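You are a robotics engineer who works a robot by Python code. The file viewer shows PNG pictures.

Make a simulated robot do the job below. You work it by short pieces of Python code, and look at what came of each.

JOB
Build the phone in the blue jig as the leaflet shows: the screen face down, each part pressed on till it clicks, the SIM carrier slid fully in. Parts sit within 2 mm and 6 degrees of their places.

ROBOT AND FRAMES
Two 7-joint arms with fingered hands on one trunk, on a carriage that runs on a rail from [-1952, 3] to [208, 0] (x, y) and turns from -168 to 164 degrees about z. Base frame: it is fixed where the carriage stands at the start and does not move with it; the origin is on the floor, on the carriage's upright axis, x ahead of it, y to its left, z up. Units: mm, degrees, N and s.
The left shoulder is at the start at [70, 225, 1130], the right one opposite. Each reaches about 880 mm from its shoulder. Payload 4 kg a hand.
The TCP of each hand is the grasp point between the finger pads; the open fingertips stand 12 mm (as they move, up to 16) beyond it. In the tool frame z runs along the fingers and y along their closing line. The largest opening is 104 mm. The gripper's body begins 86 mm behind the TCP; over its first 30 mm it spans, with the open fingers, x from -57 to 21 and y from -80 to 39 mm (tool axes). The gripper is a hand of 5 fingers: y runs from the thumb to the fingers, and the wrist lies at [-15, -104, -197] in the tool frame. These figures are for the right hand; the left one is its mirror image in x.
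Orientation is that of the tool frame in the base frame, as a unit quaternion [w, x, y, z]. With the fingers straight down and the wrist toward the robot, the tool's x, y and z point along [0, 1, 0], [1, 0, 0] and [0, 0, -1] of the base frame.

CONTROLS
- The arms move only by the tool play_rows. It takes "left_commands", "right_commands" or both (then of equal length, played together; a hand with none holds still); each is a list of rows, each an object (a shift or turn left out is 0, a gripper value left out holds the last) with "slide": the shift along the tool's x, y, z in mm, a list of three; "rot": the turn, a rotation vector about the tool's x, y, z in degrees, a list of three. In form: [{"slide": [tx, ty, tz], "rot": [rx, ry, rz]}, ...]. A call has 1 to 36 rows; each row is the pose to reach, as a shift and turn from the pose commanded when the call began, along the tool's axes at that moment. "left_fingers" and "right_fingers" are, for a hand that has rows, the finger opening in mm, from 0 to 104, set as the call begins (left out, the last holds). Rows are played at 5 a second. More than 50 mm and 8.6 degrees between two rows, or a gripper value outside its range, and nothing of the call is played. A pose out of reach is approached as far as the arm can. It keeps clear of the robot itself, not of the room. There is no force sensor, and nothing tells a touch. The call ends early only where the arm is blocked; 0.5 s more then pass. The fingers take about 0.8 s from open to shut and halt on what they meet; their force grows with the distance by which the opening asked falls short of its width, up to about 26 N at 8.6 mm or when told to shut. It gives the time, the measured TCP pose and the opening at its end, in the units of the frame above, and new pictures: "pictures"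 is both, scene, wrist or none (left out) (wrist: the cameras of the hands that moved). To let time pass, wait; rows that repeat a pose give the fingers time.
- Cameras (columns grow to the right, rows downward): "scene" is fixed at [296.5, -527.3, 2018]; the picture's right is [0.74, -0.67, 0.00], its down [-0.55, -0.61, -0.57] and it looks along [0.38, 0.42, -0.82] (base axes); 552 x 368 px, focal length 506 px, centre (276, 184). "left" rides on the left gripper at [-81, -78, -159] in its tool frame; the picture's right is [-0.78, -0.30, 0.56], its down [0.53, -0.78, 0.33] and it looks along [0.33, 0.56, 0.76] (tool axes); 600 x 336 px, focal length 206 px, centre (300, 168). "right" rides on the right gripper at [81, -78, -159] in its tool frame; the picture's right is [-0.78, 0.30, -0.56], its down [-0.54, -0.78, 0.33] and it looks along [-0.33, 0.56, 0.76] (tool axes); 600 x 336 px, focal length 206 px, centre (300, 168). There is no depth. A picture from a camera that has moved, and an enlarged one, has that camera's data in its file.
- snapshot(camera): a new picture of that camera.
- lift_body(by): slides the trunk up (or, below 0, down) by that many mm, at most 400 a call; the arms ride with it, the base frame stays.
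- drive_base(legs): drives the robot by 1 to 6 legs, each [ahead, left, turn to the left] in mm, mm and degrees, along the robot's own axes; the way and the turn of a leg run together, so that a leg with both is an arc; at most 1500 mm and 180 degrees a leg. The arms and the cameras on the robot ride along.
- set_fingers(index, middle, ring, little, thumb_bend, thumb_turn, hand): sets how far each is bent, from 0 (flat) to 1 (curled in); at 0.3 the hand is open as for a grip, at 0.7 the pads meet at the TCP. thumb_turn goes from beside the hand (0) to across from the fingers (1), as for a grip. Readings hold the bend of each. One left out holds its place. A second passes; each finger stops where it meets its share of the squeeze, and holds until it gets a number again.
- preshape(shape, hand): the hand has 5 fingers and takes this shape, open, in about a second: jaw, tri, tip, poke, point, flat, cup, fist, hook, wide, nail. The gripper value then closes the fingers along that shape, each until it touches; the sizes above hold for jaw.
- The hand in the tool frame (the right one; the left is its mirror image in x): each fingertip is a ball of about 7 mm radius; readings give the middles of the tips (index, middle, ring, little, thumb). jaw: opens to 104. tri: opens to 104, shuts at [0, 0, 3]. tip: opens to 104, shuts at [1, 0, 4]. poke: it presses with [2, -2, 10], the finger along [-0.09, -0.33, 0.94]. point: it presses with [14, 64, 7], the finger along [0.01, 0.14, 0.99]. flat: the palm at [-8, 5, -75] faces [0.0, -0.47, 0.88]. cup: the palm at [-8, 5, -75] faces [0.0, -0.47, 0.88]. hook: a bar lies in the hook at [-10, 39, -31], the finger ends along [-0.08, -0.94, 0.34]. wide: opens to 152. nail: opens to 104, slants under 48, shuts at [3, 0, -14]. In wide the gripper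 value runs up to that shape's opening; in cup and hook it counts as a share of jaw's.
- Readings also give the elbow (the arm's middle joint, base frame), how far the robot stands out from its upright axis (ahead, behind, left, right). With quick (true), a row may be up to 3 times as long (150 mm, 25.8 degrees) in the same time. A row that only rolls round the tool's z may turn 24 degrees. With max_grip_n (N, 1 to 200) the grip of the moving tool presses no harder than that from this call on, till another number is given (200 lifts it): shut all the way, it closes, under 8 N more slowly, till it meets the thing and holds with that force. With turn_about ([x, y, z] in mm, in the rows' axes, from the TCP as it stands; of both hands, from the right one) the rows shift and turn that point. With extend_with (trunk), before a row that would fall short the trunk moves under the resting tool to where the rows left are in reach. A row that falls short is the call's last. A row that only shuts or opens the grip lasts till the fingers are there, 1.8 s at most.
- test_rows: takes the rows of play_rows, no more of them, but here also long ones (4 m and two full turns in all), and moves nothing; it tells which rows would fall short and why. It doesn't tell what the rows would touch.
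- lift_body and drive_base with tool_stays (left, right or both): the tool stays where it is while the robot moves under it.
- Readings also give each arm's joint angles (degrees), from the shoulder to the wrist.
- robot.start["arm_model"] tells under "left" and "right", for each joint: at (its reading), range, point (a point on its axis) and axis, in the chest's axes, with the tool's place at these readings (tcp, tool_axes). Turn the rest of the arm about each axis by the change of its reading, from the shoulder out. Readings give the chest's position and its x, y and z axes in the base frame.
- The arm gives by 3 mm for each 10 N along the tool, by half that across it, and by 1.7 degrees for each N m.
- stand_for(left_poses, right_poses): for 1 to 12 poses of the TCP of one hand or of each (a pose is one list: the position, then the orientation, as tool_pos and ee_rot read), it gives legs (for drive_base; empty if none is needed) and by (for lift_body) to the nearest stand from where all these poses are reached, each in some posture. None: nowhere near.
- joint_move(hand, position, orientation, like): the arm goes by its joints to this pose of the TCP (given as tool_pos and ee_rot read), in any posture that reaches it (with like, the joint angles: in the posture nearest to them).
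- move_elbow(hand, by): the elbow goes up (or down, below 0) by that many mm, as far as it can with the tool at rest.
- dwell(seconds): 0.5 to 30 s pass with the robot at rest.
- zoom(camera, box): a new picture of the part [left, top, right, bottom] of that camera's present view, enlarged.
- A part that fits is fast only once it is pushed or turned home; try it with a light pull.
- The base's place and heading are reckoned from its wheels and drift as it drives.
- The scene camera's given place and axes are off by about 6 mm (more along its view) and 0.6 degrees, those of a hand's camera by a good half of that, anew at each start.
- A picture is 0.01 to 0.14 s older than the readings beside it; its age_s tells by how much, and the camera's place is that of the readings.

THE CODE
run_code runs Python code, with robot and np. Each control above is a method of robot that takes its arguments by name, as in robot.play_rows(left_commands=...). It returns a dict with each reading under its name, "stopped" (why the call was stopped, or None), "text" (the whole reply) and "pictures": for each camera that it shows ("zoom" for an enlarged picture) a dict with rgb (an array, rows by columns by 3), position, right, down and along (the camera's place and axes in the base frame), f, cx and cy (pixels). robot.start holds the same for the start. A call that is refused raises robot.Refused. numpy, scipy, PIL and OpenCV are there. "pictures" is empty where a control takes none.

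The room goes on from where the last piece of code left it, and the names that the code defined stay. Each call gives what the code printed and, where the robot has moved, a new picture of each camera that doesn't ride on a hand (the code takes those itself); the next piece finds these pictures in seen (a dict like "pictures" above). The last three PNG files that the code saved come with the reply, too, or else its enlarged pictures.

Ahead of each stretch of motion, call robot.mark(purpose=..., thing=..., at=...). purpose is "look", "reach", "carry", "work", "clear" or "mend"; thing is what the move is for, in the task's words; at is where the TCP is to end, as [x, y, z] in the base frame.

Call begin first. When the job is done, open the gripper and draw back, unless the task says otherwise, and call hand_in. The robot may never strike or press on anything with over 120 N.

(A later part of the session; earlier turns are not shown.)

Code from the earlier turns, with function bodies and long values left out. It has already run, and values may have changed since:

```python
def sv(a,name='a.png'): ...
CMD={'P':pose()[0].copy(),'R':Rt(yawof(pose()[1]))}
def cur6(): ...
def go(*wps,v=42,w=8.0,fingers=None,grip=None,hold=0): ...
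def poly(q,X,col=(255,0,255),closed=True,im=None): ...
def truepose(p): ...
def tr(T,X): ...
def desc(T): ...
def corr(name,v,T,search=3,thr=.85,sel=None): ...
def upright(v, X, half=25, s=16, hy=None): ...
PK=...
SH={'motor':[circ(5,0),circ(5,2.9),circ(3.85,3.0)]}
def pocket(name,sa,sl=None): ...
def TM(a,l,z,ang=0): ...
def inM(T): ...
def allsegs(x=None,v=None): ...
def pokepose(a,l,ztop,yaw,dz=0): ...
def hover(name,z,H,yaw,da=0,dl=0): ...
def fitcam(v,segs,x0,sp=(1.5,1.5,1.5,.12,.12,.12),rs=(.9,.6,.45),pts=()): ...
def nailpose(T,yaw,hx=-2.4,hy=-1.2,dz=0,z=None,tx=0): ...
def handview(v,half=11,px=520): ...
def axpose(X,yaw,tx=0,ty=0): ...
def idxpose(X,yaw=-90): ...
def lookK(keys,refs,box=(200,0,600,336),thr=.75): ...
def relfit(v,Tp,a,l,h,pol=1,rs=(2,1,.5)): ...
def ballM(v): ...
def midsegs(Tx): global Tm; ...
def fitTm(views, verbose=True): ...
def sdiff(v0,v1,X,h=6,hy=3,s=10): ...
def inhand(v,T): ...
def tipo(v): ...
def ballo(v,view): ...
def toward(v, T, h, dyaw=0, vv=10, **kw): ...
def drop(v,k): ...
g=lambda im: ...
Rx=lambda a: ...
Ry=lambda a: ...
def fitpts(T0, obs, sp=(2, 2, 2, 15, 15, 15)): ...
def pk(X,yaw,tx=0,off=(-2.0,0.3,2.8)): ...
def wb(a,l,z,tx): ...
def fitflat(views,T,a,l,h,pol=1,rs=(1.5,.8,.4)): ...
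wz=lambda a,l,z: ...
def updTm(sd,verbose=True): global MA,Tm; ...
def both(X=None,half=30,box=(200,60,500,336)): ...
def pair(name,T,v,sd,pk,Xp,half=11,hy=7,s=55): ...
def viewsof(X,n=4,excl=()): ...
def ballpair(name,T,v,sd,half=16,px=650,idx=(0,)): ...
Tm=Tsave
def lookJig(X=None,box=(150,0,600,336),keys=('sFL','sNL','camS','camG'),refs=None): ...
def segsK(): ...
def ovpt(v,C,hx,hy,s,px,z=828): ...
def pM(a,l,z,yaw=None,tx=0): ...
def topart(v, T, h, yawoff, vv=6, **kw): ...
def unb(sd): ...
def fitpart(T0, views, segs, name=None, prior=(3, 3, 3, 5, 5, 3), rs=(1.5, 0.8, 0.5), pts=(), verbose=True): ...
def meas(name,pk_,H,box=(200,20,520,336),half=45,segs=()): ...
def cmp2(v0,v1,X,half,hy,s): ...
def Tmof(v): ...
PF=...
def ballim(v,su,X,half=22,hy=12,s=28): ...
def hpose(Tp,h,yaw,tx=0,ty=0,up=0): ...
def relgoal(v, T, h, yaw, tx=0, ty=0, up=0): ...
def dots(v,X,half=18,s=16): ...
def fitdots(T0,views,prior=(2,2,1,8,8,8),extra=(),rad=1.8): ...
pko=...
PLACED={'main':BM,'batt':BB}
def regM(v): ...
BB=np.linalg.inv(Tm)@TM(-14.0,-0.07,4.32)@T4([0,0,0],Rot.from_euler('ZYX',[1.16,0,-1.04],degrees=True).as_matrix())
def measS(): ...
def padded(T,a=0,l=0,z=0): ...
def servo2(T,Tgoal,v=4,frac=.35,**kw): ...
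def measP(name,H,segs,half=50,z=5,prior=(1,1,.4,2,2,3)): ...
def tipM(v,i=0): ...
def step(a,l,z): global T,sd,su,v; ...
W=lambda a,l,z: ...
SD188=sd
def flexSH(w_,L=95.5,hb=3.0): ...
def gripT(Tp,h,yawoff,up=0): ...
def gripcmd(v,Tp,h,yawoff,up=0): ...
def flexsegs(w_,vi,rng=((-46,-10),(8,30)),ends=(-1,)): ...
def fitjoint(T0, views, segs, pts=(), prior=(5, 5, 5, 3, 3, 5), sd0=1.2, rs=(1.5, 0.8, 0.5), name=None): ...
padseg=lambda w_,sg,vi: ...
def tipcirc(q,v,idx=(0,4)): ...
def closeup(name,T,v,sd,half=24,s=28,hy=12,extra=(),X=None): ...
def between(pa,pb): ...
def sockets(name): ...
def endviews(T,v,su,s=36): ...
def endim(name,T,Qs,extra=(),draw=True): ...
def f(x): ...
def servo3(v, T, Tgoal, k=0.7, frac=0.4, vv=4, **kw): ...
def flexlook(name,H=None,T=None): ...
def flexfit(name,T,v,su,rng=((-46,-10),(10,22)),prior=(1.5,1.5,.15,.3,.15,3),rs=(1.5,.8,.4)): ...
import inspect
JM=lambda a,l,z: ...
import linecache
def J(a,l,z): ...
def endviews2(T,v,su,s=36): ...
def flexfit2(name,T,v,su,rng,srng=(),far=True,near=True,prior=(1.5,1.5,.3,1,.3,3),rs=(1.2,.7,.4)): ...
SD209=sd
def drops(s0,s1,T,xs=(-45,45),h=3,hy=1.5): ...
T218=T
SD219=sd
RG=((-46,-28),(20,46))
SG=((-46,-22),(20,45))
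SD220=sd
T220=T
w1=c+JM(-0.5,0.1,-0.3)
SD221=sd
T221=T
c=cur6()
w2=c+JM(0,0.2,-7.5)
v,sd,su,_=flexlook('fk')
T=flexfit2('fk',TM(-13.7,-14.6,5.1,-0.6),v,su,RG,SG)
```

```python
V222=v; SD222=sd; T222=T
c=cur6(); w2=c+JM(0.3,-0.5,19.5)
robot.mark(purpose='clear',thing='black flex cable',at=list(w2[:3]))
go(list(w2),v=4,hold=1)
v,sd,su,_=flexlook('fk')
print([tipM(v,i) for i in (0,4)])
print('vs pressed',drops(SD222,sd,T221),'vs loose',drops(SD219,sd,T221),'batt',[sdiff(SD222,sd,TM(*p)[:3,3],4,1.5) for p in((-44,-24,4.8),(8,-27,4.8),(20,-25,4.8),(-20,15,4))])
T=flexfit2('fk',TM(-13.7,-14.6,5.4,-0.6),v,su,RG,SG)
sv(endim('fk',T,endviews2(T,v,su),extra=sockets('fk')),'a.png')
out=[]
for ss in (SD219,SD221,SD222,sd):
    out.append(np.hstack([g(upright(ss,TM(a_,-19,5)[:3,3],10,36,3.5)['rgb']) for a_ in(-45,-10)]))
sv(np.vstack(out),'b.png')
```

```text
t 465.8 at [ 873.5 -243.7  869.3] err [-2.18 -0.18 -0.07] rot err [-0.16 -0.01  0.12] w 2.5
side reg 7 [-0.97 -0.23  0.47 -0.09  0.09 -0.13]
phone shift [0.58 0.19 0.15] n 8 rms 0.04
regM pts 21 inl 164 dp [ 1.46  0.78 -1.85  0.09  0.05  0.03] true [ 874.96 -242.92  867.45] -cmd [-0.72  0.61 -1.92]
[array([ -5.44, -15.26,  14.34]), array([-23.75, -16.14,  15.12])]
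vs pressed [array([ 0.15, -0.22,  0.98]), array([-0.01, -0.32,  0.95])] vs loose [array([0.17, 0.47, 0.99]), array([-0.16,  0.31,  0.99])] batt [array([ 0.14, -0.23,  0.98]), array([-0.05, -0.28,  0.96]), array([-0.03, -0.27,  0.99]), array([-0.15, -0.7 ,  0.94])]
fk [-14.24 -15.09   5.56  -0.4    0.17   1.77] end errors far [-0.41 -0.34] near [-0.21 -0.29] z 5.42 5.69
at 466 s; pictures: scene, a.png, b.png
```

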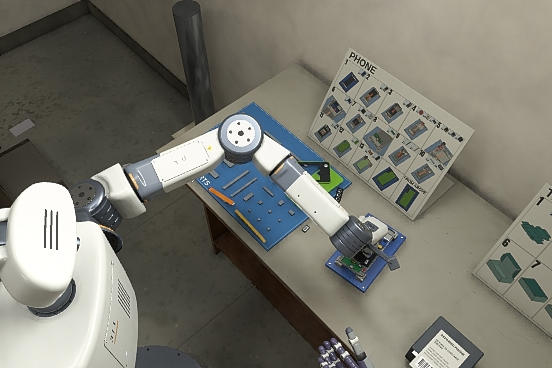

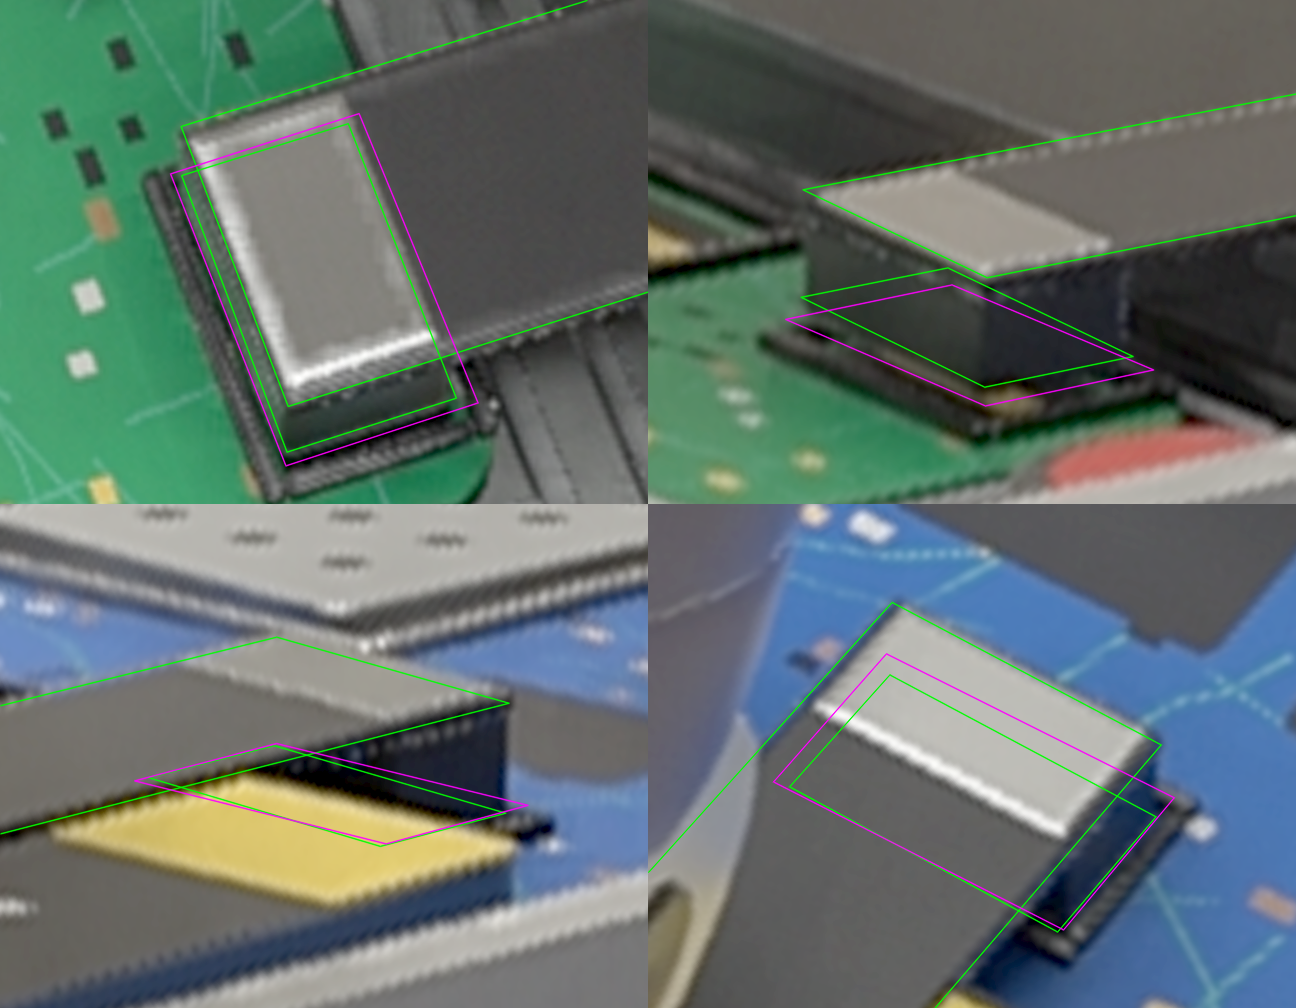

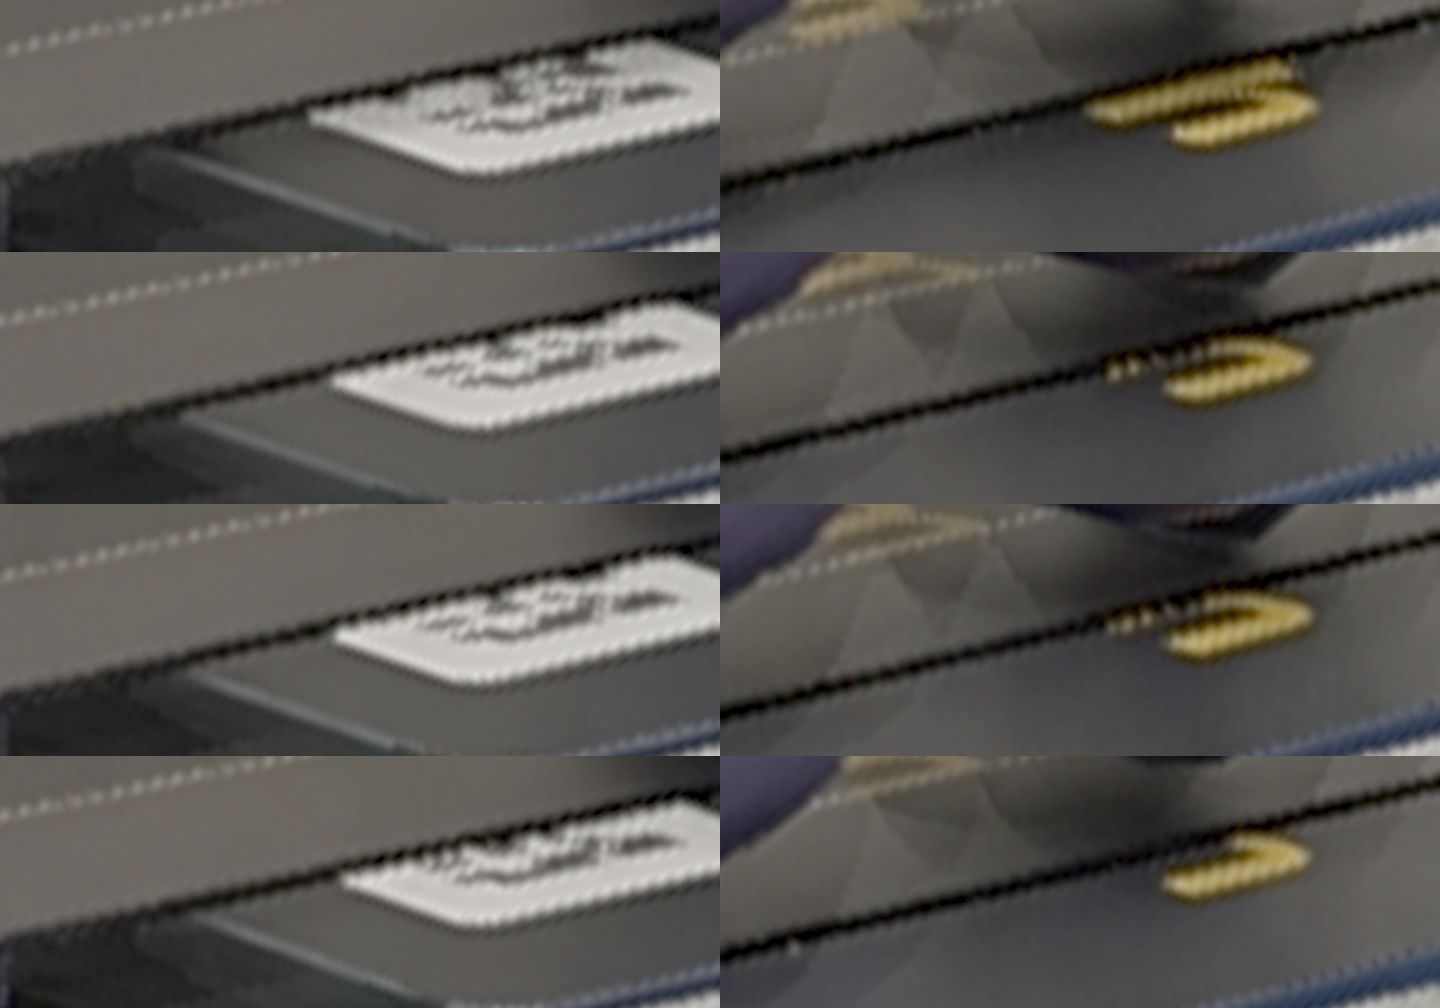

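```python
V223=v; SD223=sd; T223=T
pts=[(-44,-24,4.8),(8,-27,4.8),(20,-25,4.8),(-50,20,4),(-50,30,3.9),(-35,8,4),(20,28,3.9),(-50,-28,4.8)]
for nm,s0 in(('188',SD188),('209',SD209),('219',SD219),('221',SD221),('222',SD222)):
    print(nm,[ (lambda r:None if r is None else tuple(r))(sdiff(s0,sd,TM(*p)[:3,3],4,1.5)) for p in pts]); print('   fr',[(lambda r:None if r is None else tuple(r))(sdiff(s0,sd,tr(Tm,p),4.5,2.5)) for p in PF[:5]])
out=[]
for ss in (SD219,SD222,sd):
    out.append(g(upright(ss,TM(-45,12,4)[:3,3],30,24,7)['rgb']))
sv(np.vstack(out),'b.png'); print(PF)
```

```text
188 [(np.float64(0.41), np.float64(-0.24), np.float64(0.97)), (np.float64(0.18), np.float64(-0.29), np.float64(0.95)), (np.float64(0.42), np.float64(-0.24), np.float64(0.97)), (np.float64(1.46), np.float64(-0.18), np.float64(0.97)), (np.float64(0.05), np.float64(-0.99), np.float64(0.97)), None, (np.float64(-0.96), np.float64(-1.64), np.float64(0.25)), (np.float64(0.29), np.float64(-0.11), np.float64(0.97))]
   fr [(np.float64(0.19), np.float64(-0.19), np.float64(1.0)), (np.float64(0.39), np.float64(-0.08), np.float64(0.98)), (np.float64(0.37), np.float64(-0.08), np.float64(0.98)), (np.float64(0.39), np.float64(-0.07), np.float64(0.93)), (np.float64(0.55), np.float64(-0.09), np.float64(0.96))]
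209 [(np.float64(0.89), np.float64(-0.12), np.float64(0.99)), (np.float64(0.89), np.float64(-0.11), np.float64(0.95)), (np.float64(0.78), np.float64(-0.11), np.float64(0.99)), (np.float64(1.23), np.float64(-0.41), np.float64(0.97)), (np.float64(0.5), np.float64(-0.99), np.float64(0.98)), None, (np.float64(0.47), np.float64(-0.9), np.float64(0.42)), (np.float64(0.99), np.float64(0.02), np.float64(0.98))]
   fr [(np.float64(0.78), np.float64(-0.09), np.float64(0.99)), (np.float64(0.8), np.float64(0.1), np.float64(0.98)), (np.float64(0.8), np.float64(0.09), np.float64(0.99)), (np.float64(0.73), np.float64(0.1), np.float64(0.99)), (np.float64(0.91), np.float64(0.09), np.float64(1.0))]
219 [(np.float64(-0.05), np.float64(-0.09), np.float64(0.99)), (np.float64(-0.16), np.float64(-0.06), np.float64(0.94)), (np.float64(-0.2), np.float64(-0.06), np.float64(0.98)), (np.float64(0.87), np.float64(-0.19), np.float64(0.97)), (np.float64(-0.42), np.float64(-1.03), np.float64(0.98)), None, (np.float64(-0.66), np.float64(-1.16), np.float64(0.93)), (np.float64(0.02), np.float64(0.02), np.float64(0.98))]
   fr [(np.float64(-0.04), np.float64(0.01), np.float64(0.99)), (np.float64(-0.17), np.float64(0.03), np.float64(0.98)), (np.float64(-0.12), np.float64(0.09), np.float64(0.98)), (np.float64(-0.17), np.float64(0.03), np.float64(0.99)), (np.float64(-0.13), np.float64(0.09), np.float64(1.0))]
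221 [(np.float64(0.17), np.float64(-0.17), np.float64(0.99)), (np.float64(-0.07), np.float64(-0.18), np.float64(0.97)), (np.float64(-0.02), np.float64(-0.17), np.float64(0.99)), (np.float64(0.57), np.float64(-0.38), np.float64(0.97)), (np.float64(-0.18), np.float64(-0.96), np.float64(0.98)), None, (np.float64(-0.89), np.float64(-1.29), np.float64(0.88)), (np.float64(0.05), np.float64(-0.08), np.float64(0.98))]
   fr [(np.float64(-0.07), np.float64(-0.01), np.float64(1.0)), (np.float64(0.01), np.float64(0.02), np.float64(0.98)), (np.float64(0.02), np.float64(0.0), np.float64(0.99)), (np.float64(-0.01), np.float64(0.05), np.float64(0.99)), (np.float64(-0.0), np.float64(-0.03), np.float64(1.0))]
222 [(np.float64(0.14), np.float64(-0.23), np.float64(0.98)), (np.float64(-0.05), np.float64(-0.28), np.float64(0.96)), (np.float64(-0.03), np.float64(-0.27), np.float64(0.99)), (np.float64(0.51), np.float64(-0.4), np.float64(0.98)), (np.float64(-0.26), np.float64(-0.88), np.float64(0.98)), (np.float64(-1.31), np.float64(1.53), np.float64(0.5)), (np.float64(-1.13), np.float64(-1.25), np.float64(0.89)), (np.float64(0.08), np.float64(-0.19), np.float64(0.97))]
   fr [(np.float64(-0.04), np.float64(-0.02), np.float64(0.99)), (np.float64(0.01), np.float64(-0.03), np.float64(0.98)), (np.float64(0.09), np.float64(-0.01), np.float64(0.98)), (np.float64(0.06), np.float64(0.04), np.float64(0.99)), (np.float64(0.0), np.float64(-0.1), np.float64(0.99))]
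[(49, -37, 4), (-81, 6, 3.5), (-81, -6, 3.5), (-79, 33, 5), (-62, -31, 4), (-30, 0, 0), (-52, 32, 1), (22, 31, 1), (41, 22, 1), (22, -22, 1), (70, 31, 1), (74.4, -10.2, 3.9), (31.3, -15, 1.7), (48.5, -12, 3), (66.5, -35, 3), (65, -37, 4), (69, 25.7, 6), (54, 25.7, 5), (75, 5.7, 2.5), (-81, -7, 5), (-80, -33, 4)]
at 466 s; pictures: b.png
```

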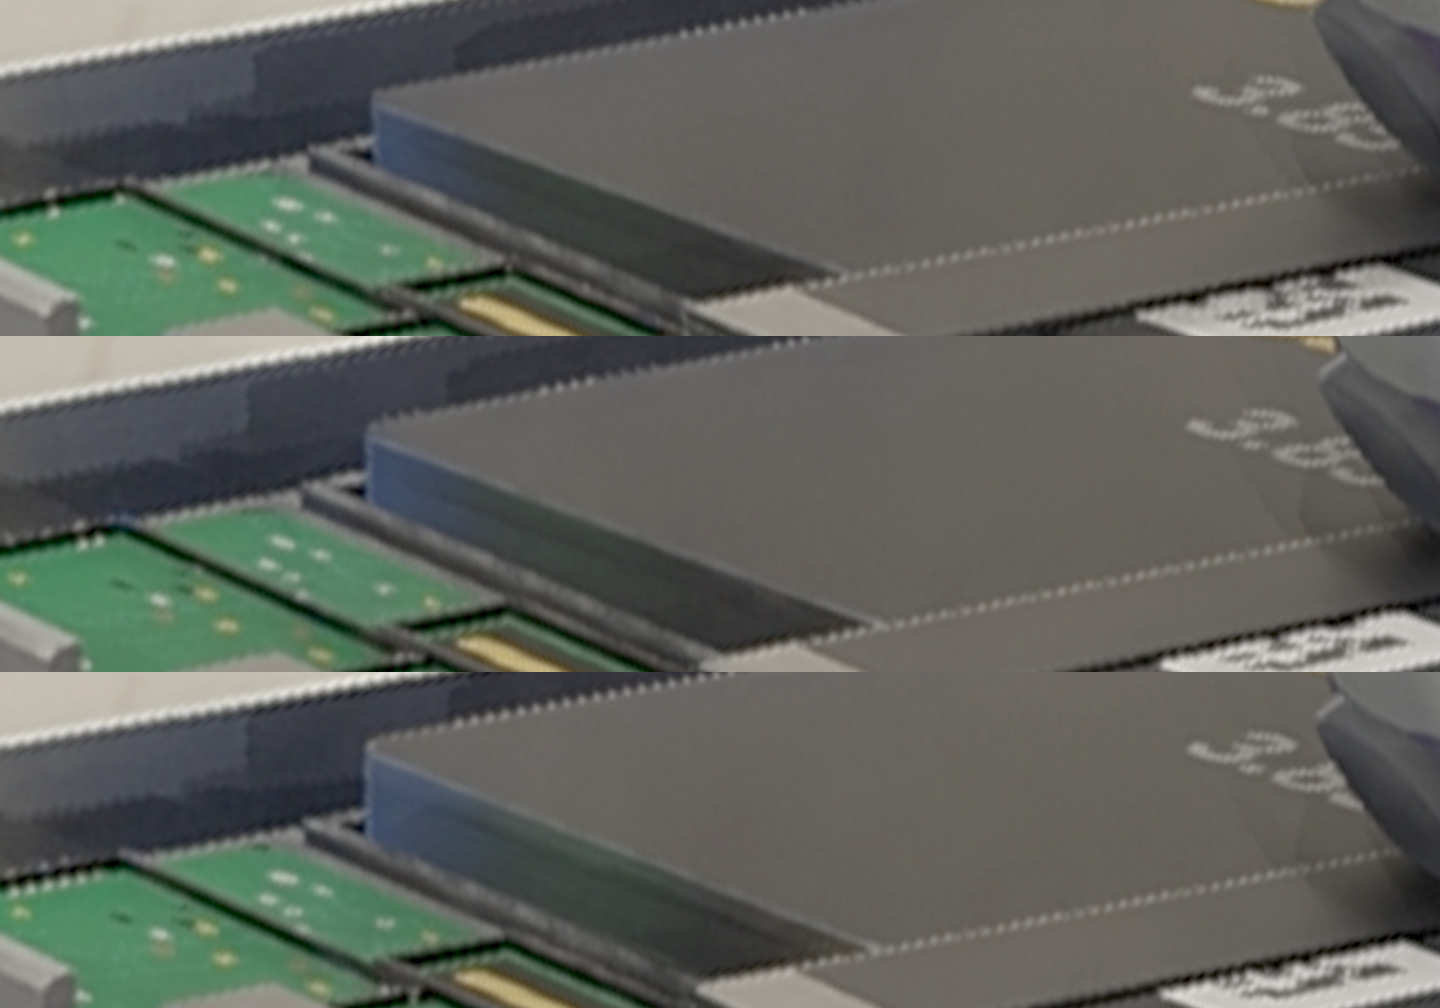

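```python
print(PK); print(desc(Tm@BB), inM(Tm@BB)); print({k:[np.round([o.min(0),o.max(0)],1).tolist() for o in SH[k]] for k in SH if k in('batt','sub','main')})
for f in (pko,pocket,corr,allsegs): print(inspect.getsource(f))
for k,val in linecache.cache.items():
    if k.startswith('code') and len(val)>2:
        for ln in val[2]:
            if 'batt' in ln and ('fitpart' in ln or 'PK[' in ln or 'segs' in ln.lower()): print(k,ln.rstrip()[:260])
```

```text
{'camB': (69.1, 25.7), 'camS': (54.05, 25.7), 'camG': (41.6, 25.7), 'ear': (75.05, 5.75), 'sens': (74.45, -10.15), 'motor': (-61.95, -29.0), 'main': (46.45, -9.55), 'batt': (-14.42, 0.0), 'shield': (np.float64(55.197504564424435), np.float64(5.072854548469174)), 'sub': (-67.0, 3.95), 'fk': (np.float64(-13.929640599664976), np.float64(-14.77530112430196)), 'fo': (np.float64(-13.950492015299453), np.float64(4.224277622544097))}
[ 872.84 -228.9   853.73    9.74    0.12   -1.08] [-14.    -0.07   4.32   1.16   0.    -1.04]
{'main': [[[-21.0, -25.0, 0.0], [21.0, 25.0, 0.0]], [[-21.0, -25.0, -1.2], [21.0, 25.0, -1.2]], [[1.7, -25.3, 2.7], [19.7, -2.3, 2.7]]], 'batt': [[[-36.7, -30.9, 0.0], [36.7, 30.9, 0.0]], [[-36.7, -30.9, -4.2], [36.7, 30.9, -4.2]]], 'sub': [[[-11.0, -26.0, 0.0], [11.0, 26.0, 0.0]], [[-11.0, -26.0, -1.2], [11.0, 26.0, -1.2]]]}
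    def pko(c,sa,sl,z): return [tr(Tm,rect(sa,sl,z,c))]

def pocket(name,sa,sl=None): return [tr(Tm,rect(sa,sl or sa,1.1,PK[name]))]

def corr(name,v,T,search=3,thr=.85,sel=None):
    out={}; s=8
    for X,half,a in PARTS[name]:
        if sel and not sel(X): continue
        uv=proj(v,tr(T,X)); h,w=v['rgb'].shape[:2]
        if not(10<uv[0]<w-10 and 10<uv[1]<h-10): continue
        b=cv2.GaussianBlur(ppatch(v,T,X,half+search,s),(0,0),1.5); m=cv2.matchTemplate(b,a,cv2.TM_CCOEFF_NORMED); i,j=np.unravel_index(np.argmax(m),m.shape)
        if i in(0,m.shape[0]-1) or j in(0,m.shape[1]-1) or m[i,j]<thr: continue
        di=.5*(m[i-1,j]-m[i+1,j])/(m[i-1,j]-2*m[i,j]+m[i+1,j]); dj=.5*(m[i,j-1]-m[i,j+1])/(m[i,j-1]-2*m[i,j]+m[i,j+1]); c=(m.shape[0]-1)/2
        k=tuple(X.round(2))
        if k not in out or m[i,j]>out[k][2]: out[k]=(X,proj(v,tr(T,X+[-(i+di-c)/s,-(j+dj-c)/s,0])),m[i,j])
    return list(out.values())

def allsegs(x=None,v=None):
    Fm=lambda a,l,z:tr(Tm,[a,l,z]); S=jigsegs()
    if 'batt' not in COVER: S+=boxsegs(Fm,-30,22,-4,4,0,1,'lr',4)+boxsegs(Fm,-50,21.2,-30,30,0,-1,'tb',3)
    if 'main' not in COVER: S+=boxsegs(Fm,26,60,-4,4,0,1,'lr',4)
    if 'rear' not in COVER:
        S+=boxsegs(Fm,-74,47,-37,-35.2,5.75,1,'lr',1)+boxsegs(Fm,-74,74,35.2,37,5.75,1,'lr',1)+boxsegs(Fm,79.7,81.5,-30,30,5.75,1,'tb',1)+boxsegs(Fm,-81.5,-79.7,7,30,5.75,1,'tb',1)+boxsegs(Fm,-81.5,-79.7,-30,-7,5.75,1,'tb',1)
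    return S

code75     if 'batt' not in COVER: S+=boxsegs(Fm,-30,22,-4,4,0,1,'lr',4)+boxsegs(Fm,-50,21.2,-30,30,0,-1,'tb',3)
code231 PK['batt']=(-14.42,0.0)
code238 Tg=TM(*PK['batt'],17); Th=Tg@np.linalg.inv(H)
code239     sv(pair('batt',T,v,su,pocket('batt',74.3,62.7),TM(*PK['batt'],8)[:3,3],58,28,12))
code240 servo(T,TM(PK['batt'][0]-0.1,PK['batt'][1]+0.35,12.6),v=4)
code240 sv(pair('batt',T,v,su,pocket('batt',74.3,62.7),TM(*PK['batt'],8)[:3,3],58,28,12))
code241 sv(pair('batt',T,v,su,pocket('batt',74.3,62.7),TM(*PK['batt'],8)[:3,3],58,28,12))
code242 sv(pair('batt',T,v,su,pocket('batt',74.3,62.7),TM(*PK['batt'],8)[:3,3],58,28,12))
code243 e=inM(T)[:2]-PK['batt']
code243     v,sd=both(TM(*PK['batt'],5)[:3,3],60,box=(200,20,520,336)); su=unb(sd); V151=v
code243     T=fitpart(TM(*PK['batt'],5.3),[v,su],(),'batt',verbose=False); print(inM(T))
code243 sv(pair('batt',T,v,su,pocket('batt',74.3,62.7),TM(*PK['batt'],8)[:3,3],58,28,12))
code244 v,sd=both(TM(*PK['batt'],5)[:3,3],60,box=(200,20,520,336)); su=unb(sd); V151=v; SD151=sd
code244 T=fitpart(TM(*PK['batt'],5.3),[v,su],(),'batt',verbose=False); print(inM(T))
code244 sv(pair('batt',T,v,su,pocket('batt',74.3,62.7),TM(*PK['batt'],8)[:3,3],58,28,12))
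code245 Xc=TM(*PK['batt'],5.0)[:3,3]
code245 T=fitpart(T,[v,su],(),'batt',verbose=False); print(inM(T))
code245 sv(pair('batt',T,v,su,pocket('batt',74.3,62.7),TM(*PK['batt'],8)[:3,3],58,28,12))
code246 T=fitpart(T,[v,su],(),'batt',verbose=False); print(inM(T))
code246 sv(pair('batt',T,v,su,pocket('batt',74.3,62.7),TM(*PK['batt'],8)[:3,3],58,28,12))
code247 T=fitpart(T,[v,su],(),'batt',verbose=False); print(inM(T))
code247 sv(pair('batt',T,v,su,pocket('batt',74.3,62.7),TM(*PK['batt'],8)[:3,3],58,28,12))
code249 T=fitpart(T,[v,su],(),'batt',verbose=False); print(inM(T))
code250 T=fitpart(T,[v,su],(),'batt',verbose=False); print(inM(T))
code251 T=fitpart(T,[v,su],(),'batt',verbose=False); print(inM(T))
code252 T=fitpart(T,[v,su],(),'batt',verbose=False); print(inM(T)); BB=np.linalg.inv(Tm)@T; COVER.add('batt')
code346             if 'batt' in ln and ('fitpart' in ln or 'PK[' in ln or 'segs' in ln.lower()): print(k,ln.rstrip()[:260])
at 466 s; pictures: none, as the robot has not moved
```

```python
PLACED.pop('batt',None)
c=cur6(); b=(tipM(v,0)+tipM(v,4))/2; off=truepose(v)[0]-CMD['P']; dd=np.r_[(off-np.array([0,.6,0])),0,0,0]
w1=c+JM(0,2,3)+dd; w2=c+JM(-14.4-b[0],0.5-b[1],2.0)+dd; w2[3]=8.3
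robot.mark(purpose='mend',thing='battery',at=list(w2[:3]))
go(list(w1),list(w2),v=5,fingers=32,hold=1)
def battlook(T0):
    v,sd=both(TM(*PK['batt'],5)[:3,3],65,box=(200,0,520,336)); su=unb(sd)
    T=fitpart(T0,[v,su],(),'batt',verbose=True); m=inM(T); Tl=np.linalg.inv(Tm)@T
    print('batt',m,'corner errs',[tuple((tr(Tl,np.array([sa*36.7,sl*30.9,0]))[:2]-np.array(PK['batt'])-[sa*36.7,sl*30.9]).round(2).tolist()) for sa in(1,-1) for sl in(1,-1)]); print([tipM(v,i) for i in (0,4)])
    return v,sd,su,T
def battim(T,v,su):
    out=[]
    for sa in(1,-1):
        row=[]
        for sl in(1,-1):
            for w_ in (v,su):
                q=upright(w_,tr(T,np.array([sa*36.7,sl*30.9,-3])),6,30,6); q['rgb']=g(q['rgb']).copy()
                for o in SH['batt']: poly(q,tr(T,o),(0,255,0))
                for o in pocket('batt',74.3,62.7): poly(q,o,(255,0,255))
                row.append(q['rgb'])
        out.append(np.hstack(row))
    return np.vstack(out)
v,sd,su,T=battlook(TM(-14.0,0,4.9,1.1))
sv(battim(T,v,su),'a.png'); sv(pair('batt',T,v,su,pocket('batt',74.3,62.7),TM(*PK['batt'],8)[:3,3],58,28,12),'b.png')
```

```text
t 467.4 at [ 871.9 -226.8  868.9] err [-0.83  0.66 -0.54] rot err [-0.07 -0.09  0.14] w 32.1
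side reg 7 [-0.8  -0.25  0.12 -0.07  0.11 -0.11]
phone shift [0.54 0.16 0.14] n 8 rms 0.05
regM pts 21 inl 184 dp [-0.05  0.4  -0.21 -0.02  0.09 -0.03] true [ 871.85 -226.4   868.69] -cmd [-0.88  1.06 -0.75]
fitpart [8, 9] edges 0 rms 0.33 sd [0.04 0.05 0.04 0.16 0.16 0.06]
batt [-14.21  -0.15   4.91   1.4   -0.02   0.13] corner errs [(-0.55, 0.74), (0.96, 0.75), (-0.53, -1.05), (0.98, -1.03)]
[array([ 8.4 ,  2.09, 15.92]), array([-38.5 ,   2.53,  16.24])]
at 467 s; pictures: scene, a.png, b.png
```

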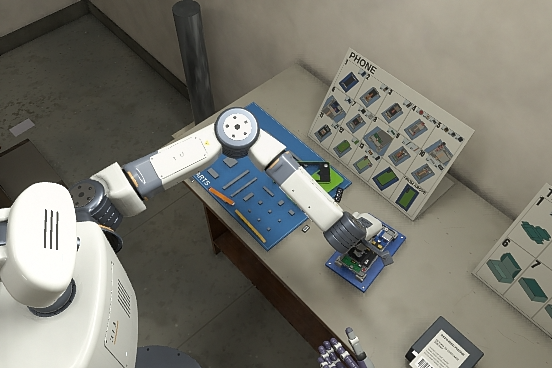

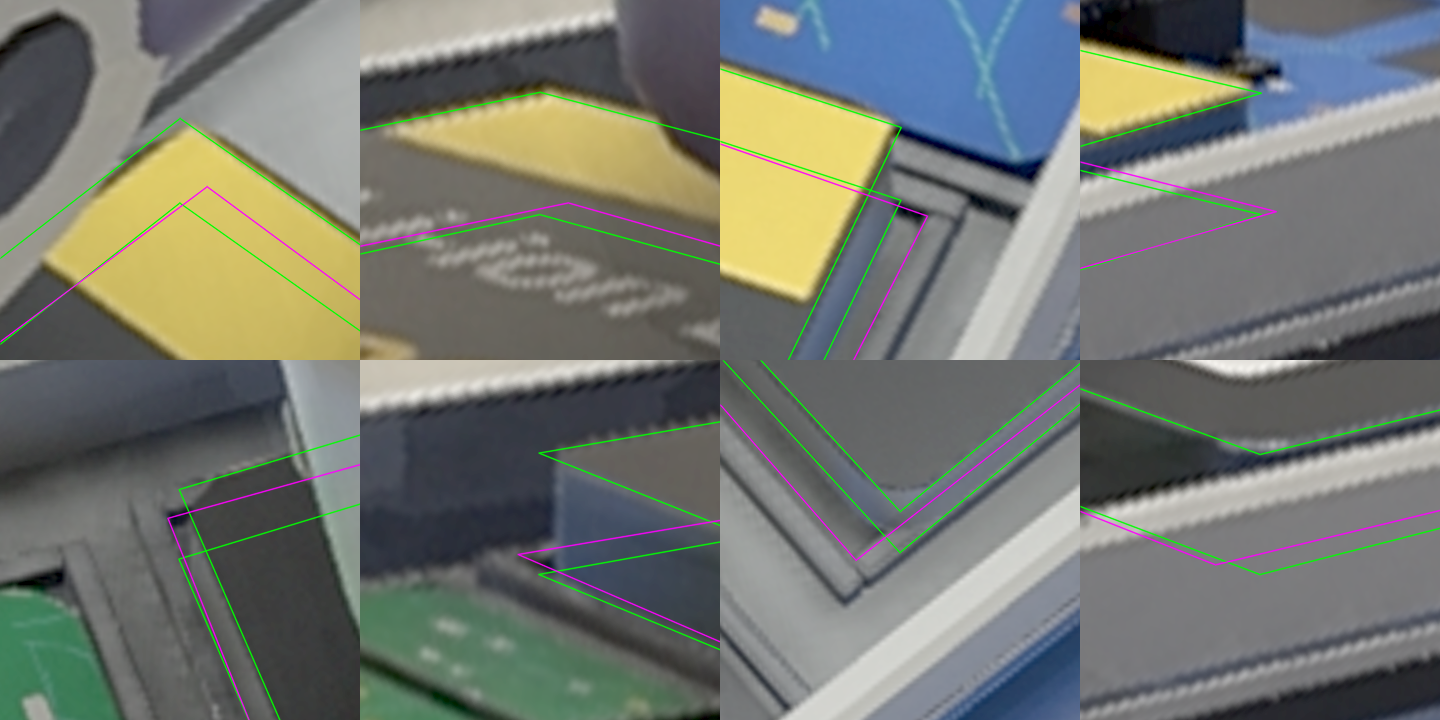

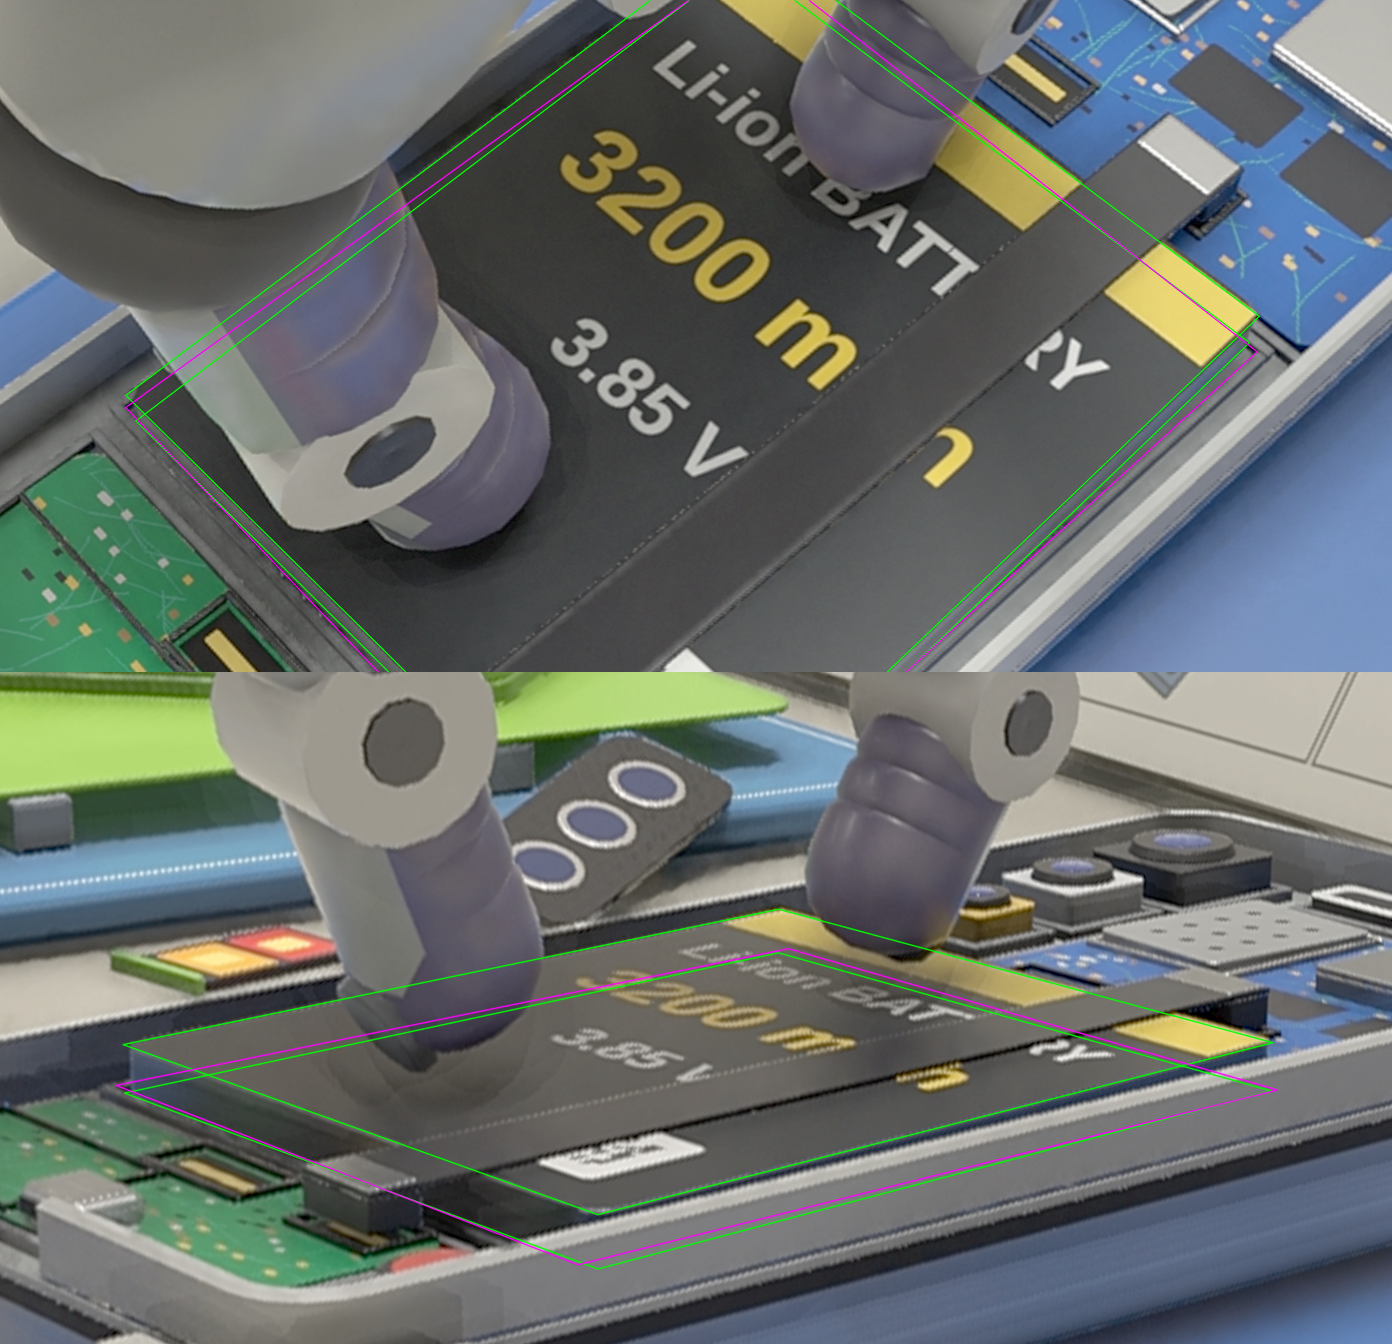

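```python
V224=v; SD224=sd; TB224=T
c=cur6(); w1=c+JM(0.3,-1.9,-1.8); w2=c+JM(0.3,-1.9,-3.7)
robot.mark(purpose='mend',thing='battery',at=list(w2[:3]))
go(list(w1),list(w2),v=1.0,hold=1)
v,sd,su,T=battlook(TB224)
sv(closeup('batt',T,v,su,half=36,s=19,hy=16),'b.png')
```

```text
t 469.2 at [ 871.7 -229.2  866.6] err [-1.61  0.1   0.86] rot err [-0.24 -0.1   0.05] w 34.3
side reg 7 [-1.24 -0.03  0.26 -0.09  0.08 -0.13]
phone shift [0.54 0.07 0.11] n 8 rms 0.05
regM pts 18 inl 168 dp [ 1.51  0.37 -0.6   0.05  0.11 -0.  ] true [ 873.21 -228.83  866.  ] -cmd [-0.1   0.47  0.26]
fitpart [6, 7] edges 0 rms 0.29 sd [0.04 0.06 0.05 0.21 0.24 0.06]
batt [-14.12  -0.29   4.52   1.19   0.11  -0.47] corner errs [(-0.35, 0.47), (0.93, 0.49), (-0.34, -1.06), (0.95, -1.04)]
[array([ 9.39, -0.45, 13.23]), array([-37.21,   0.41,  14.36])]
at 469 s; pictures: scene, b.png
```

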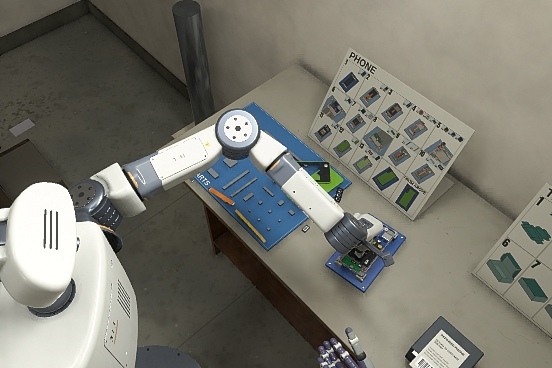

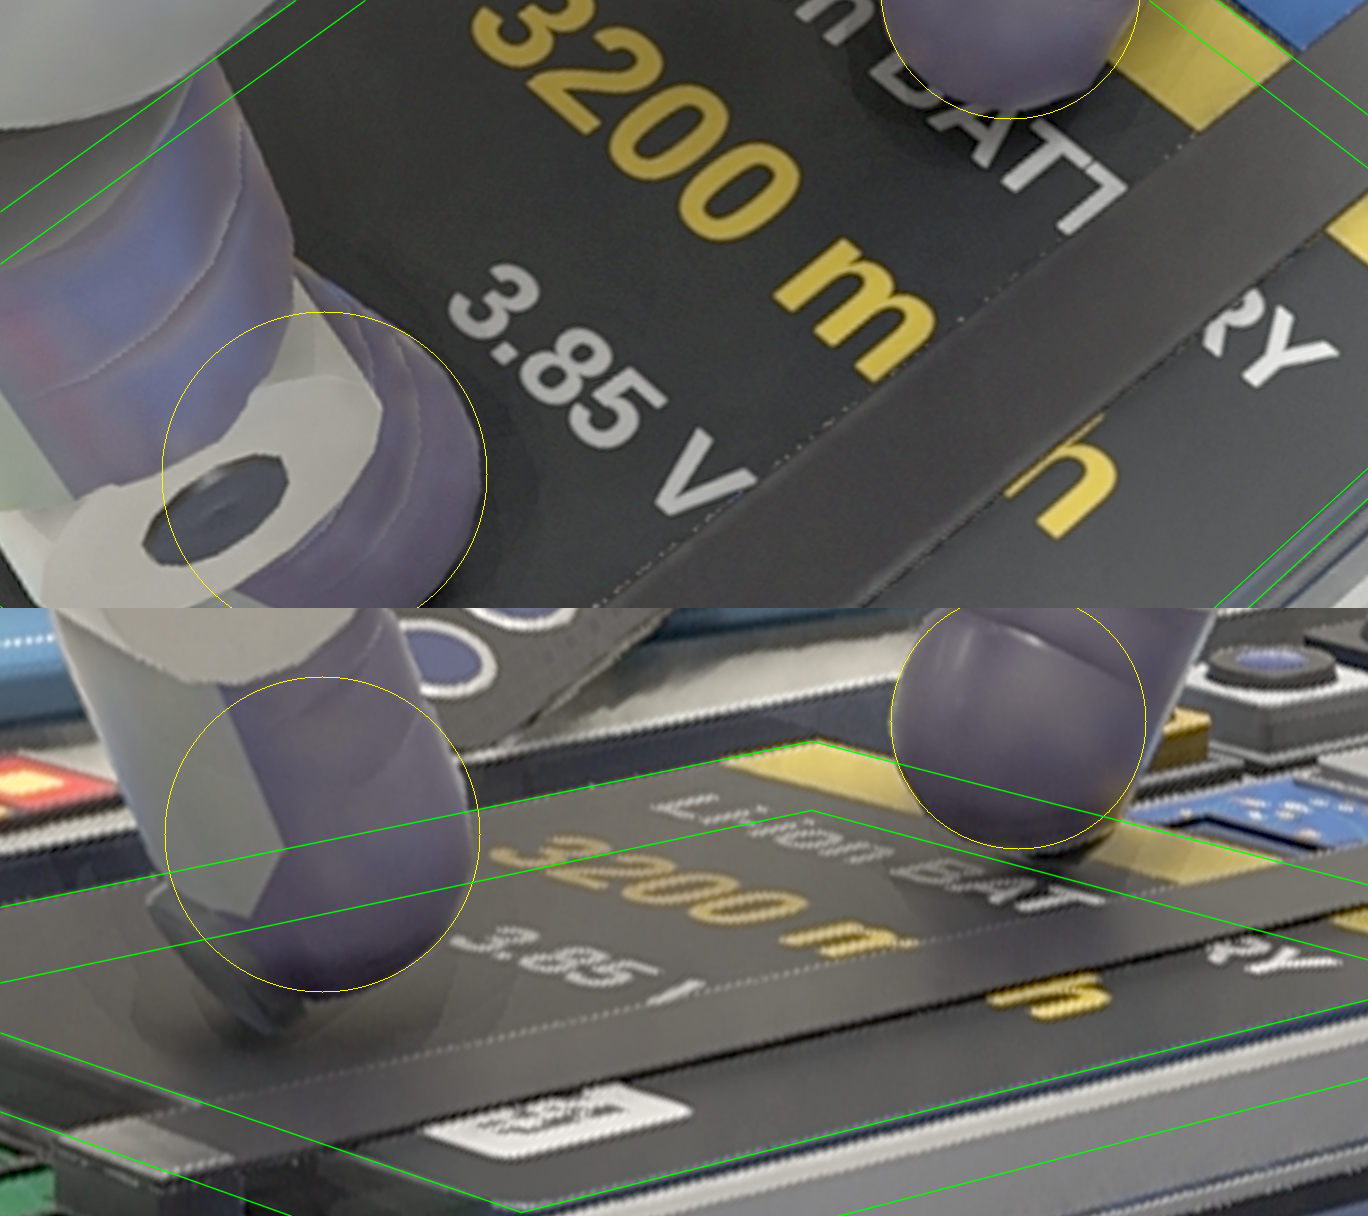

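```python
V225=v; SD225=sd; TB225=T
c=cur6(); w2=c+JM(-0.3,0.3,0); w2[3]-=1.8
go(list(w2),v=1.0,w=.6,hold=1)
v,sd,su,T=battlook(TB225)
sv(battim(T,v,su),'a.png')
```

```text
t 470.8 at [ 872.1 -229.   866.3] err [-0.87  0.05  0.56] rot err [-0.09  0.08  0.31] w 34.1
side reg 7 [-1.32 -0.01  0.3  -0.08  0.07 -0.13]
phone shift [ 0.07  0.15 -0.01] n 8 rms 0.05
regM pts 19 inl 162 dp [ 0.83  0.83 -0.07  0.04  0.05 -0.02] true [ 872.93 -228.17  866.23] -cmd [-0.04  0.88  0.49]
fitpart [7, 7] edges 0 rms 0.22 sd [0.04 0.05 0.05 0.19 0.2  0.06]
batt [-14.14  -0.24   4.38   1.12   0.07  -0.47] corner errs [(-0.34, 0.47), (0.87, 0.49), (-0.32, -0.96), (0.89, -0.95)]
[array([ 9.65, -0.43, 13.42]), array([-38.62,   1.45,  13.73])]
at 471 s; pictures: scene, a.png
```

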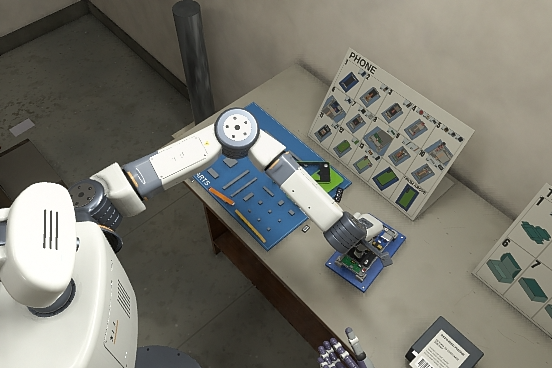

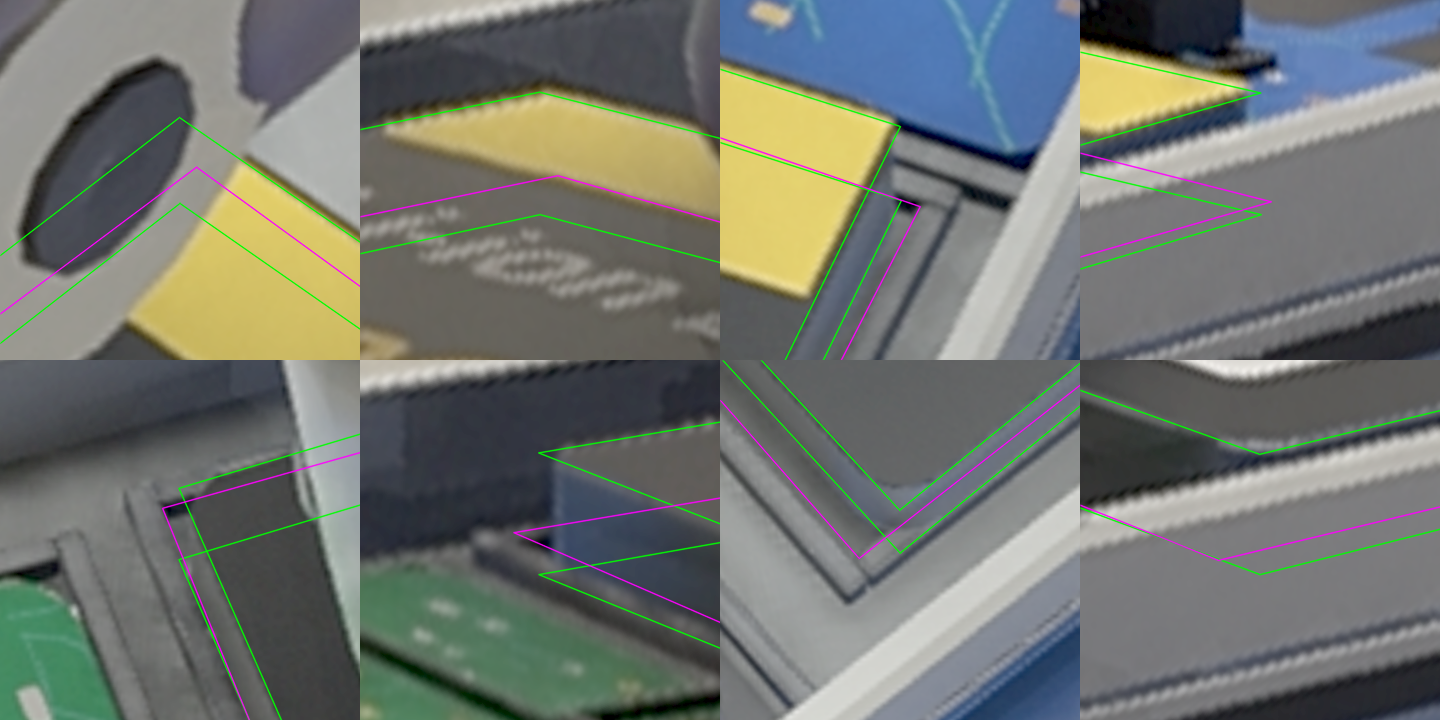

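```python
V226=v; SD226=sd; TB226=T
c=cur6(); w2=c+JM(-0.2,0.6,0); w2[3]-=3.5
go(list(w2),v=1.0,w=.7,hold=1)
v,sd,su,T=battlook(TB226)
sv(battim(T,v,su),'a.png')
```

```text
t 472.7 at [ 871.4 -228.8  867. ] err [-1.28 -0.31  1.26] rot err [0.   0.   0.08] w 32.2
side reg 7 [-1.27 -0.13  0.34 -0.07  0.06 -0.14]
phone shift [ 0.61  0.71 -0.11] n 8 rms 0.06
regM pts 21 inl 164 dp [ 0.44  1.1  -0.8  -0.06  0.26  0.08] true [ 871.84 -227.7   866.2 ] -cmd [-0.84  0.79  0.46]
fitpart [6, 7] edges 0 rms 0.25 sd [0.04 0.06 0.05 0.21 0.24 0.06]
batt [-14.18  -0.27   4.42   1.14   0.09  -0.48] corner errs [(-0.38, 0.45), (0.85, 0.47), (-0.36, -1.0), (0.86, -0.99)]
[array([ 7.99, -1.8 , 13.33]), array([-38.55,   2.11,  12.95])]
at 473 s; pictures: scene, a.png
```

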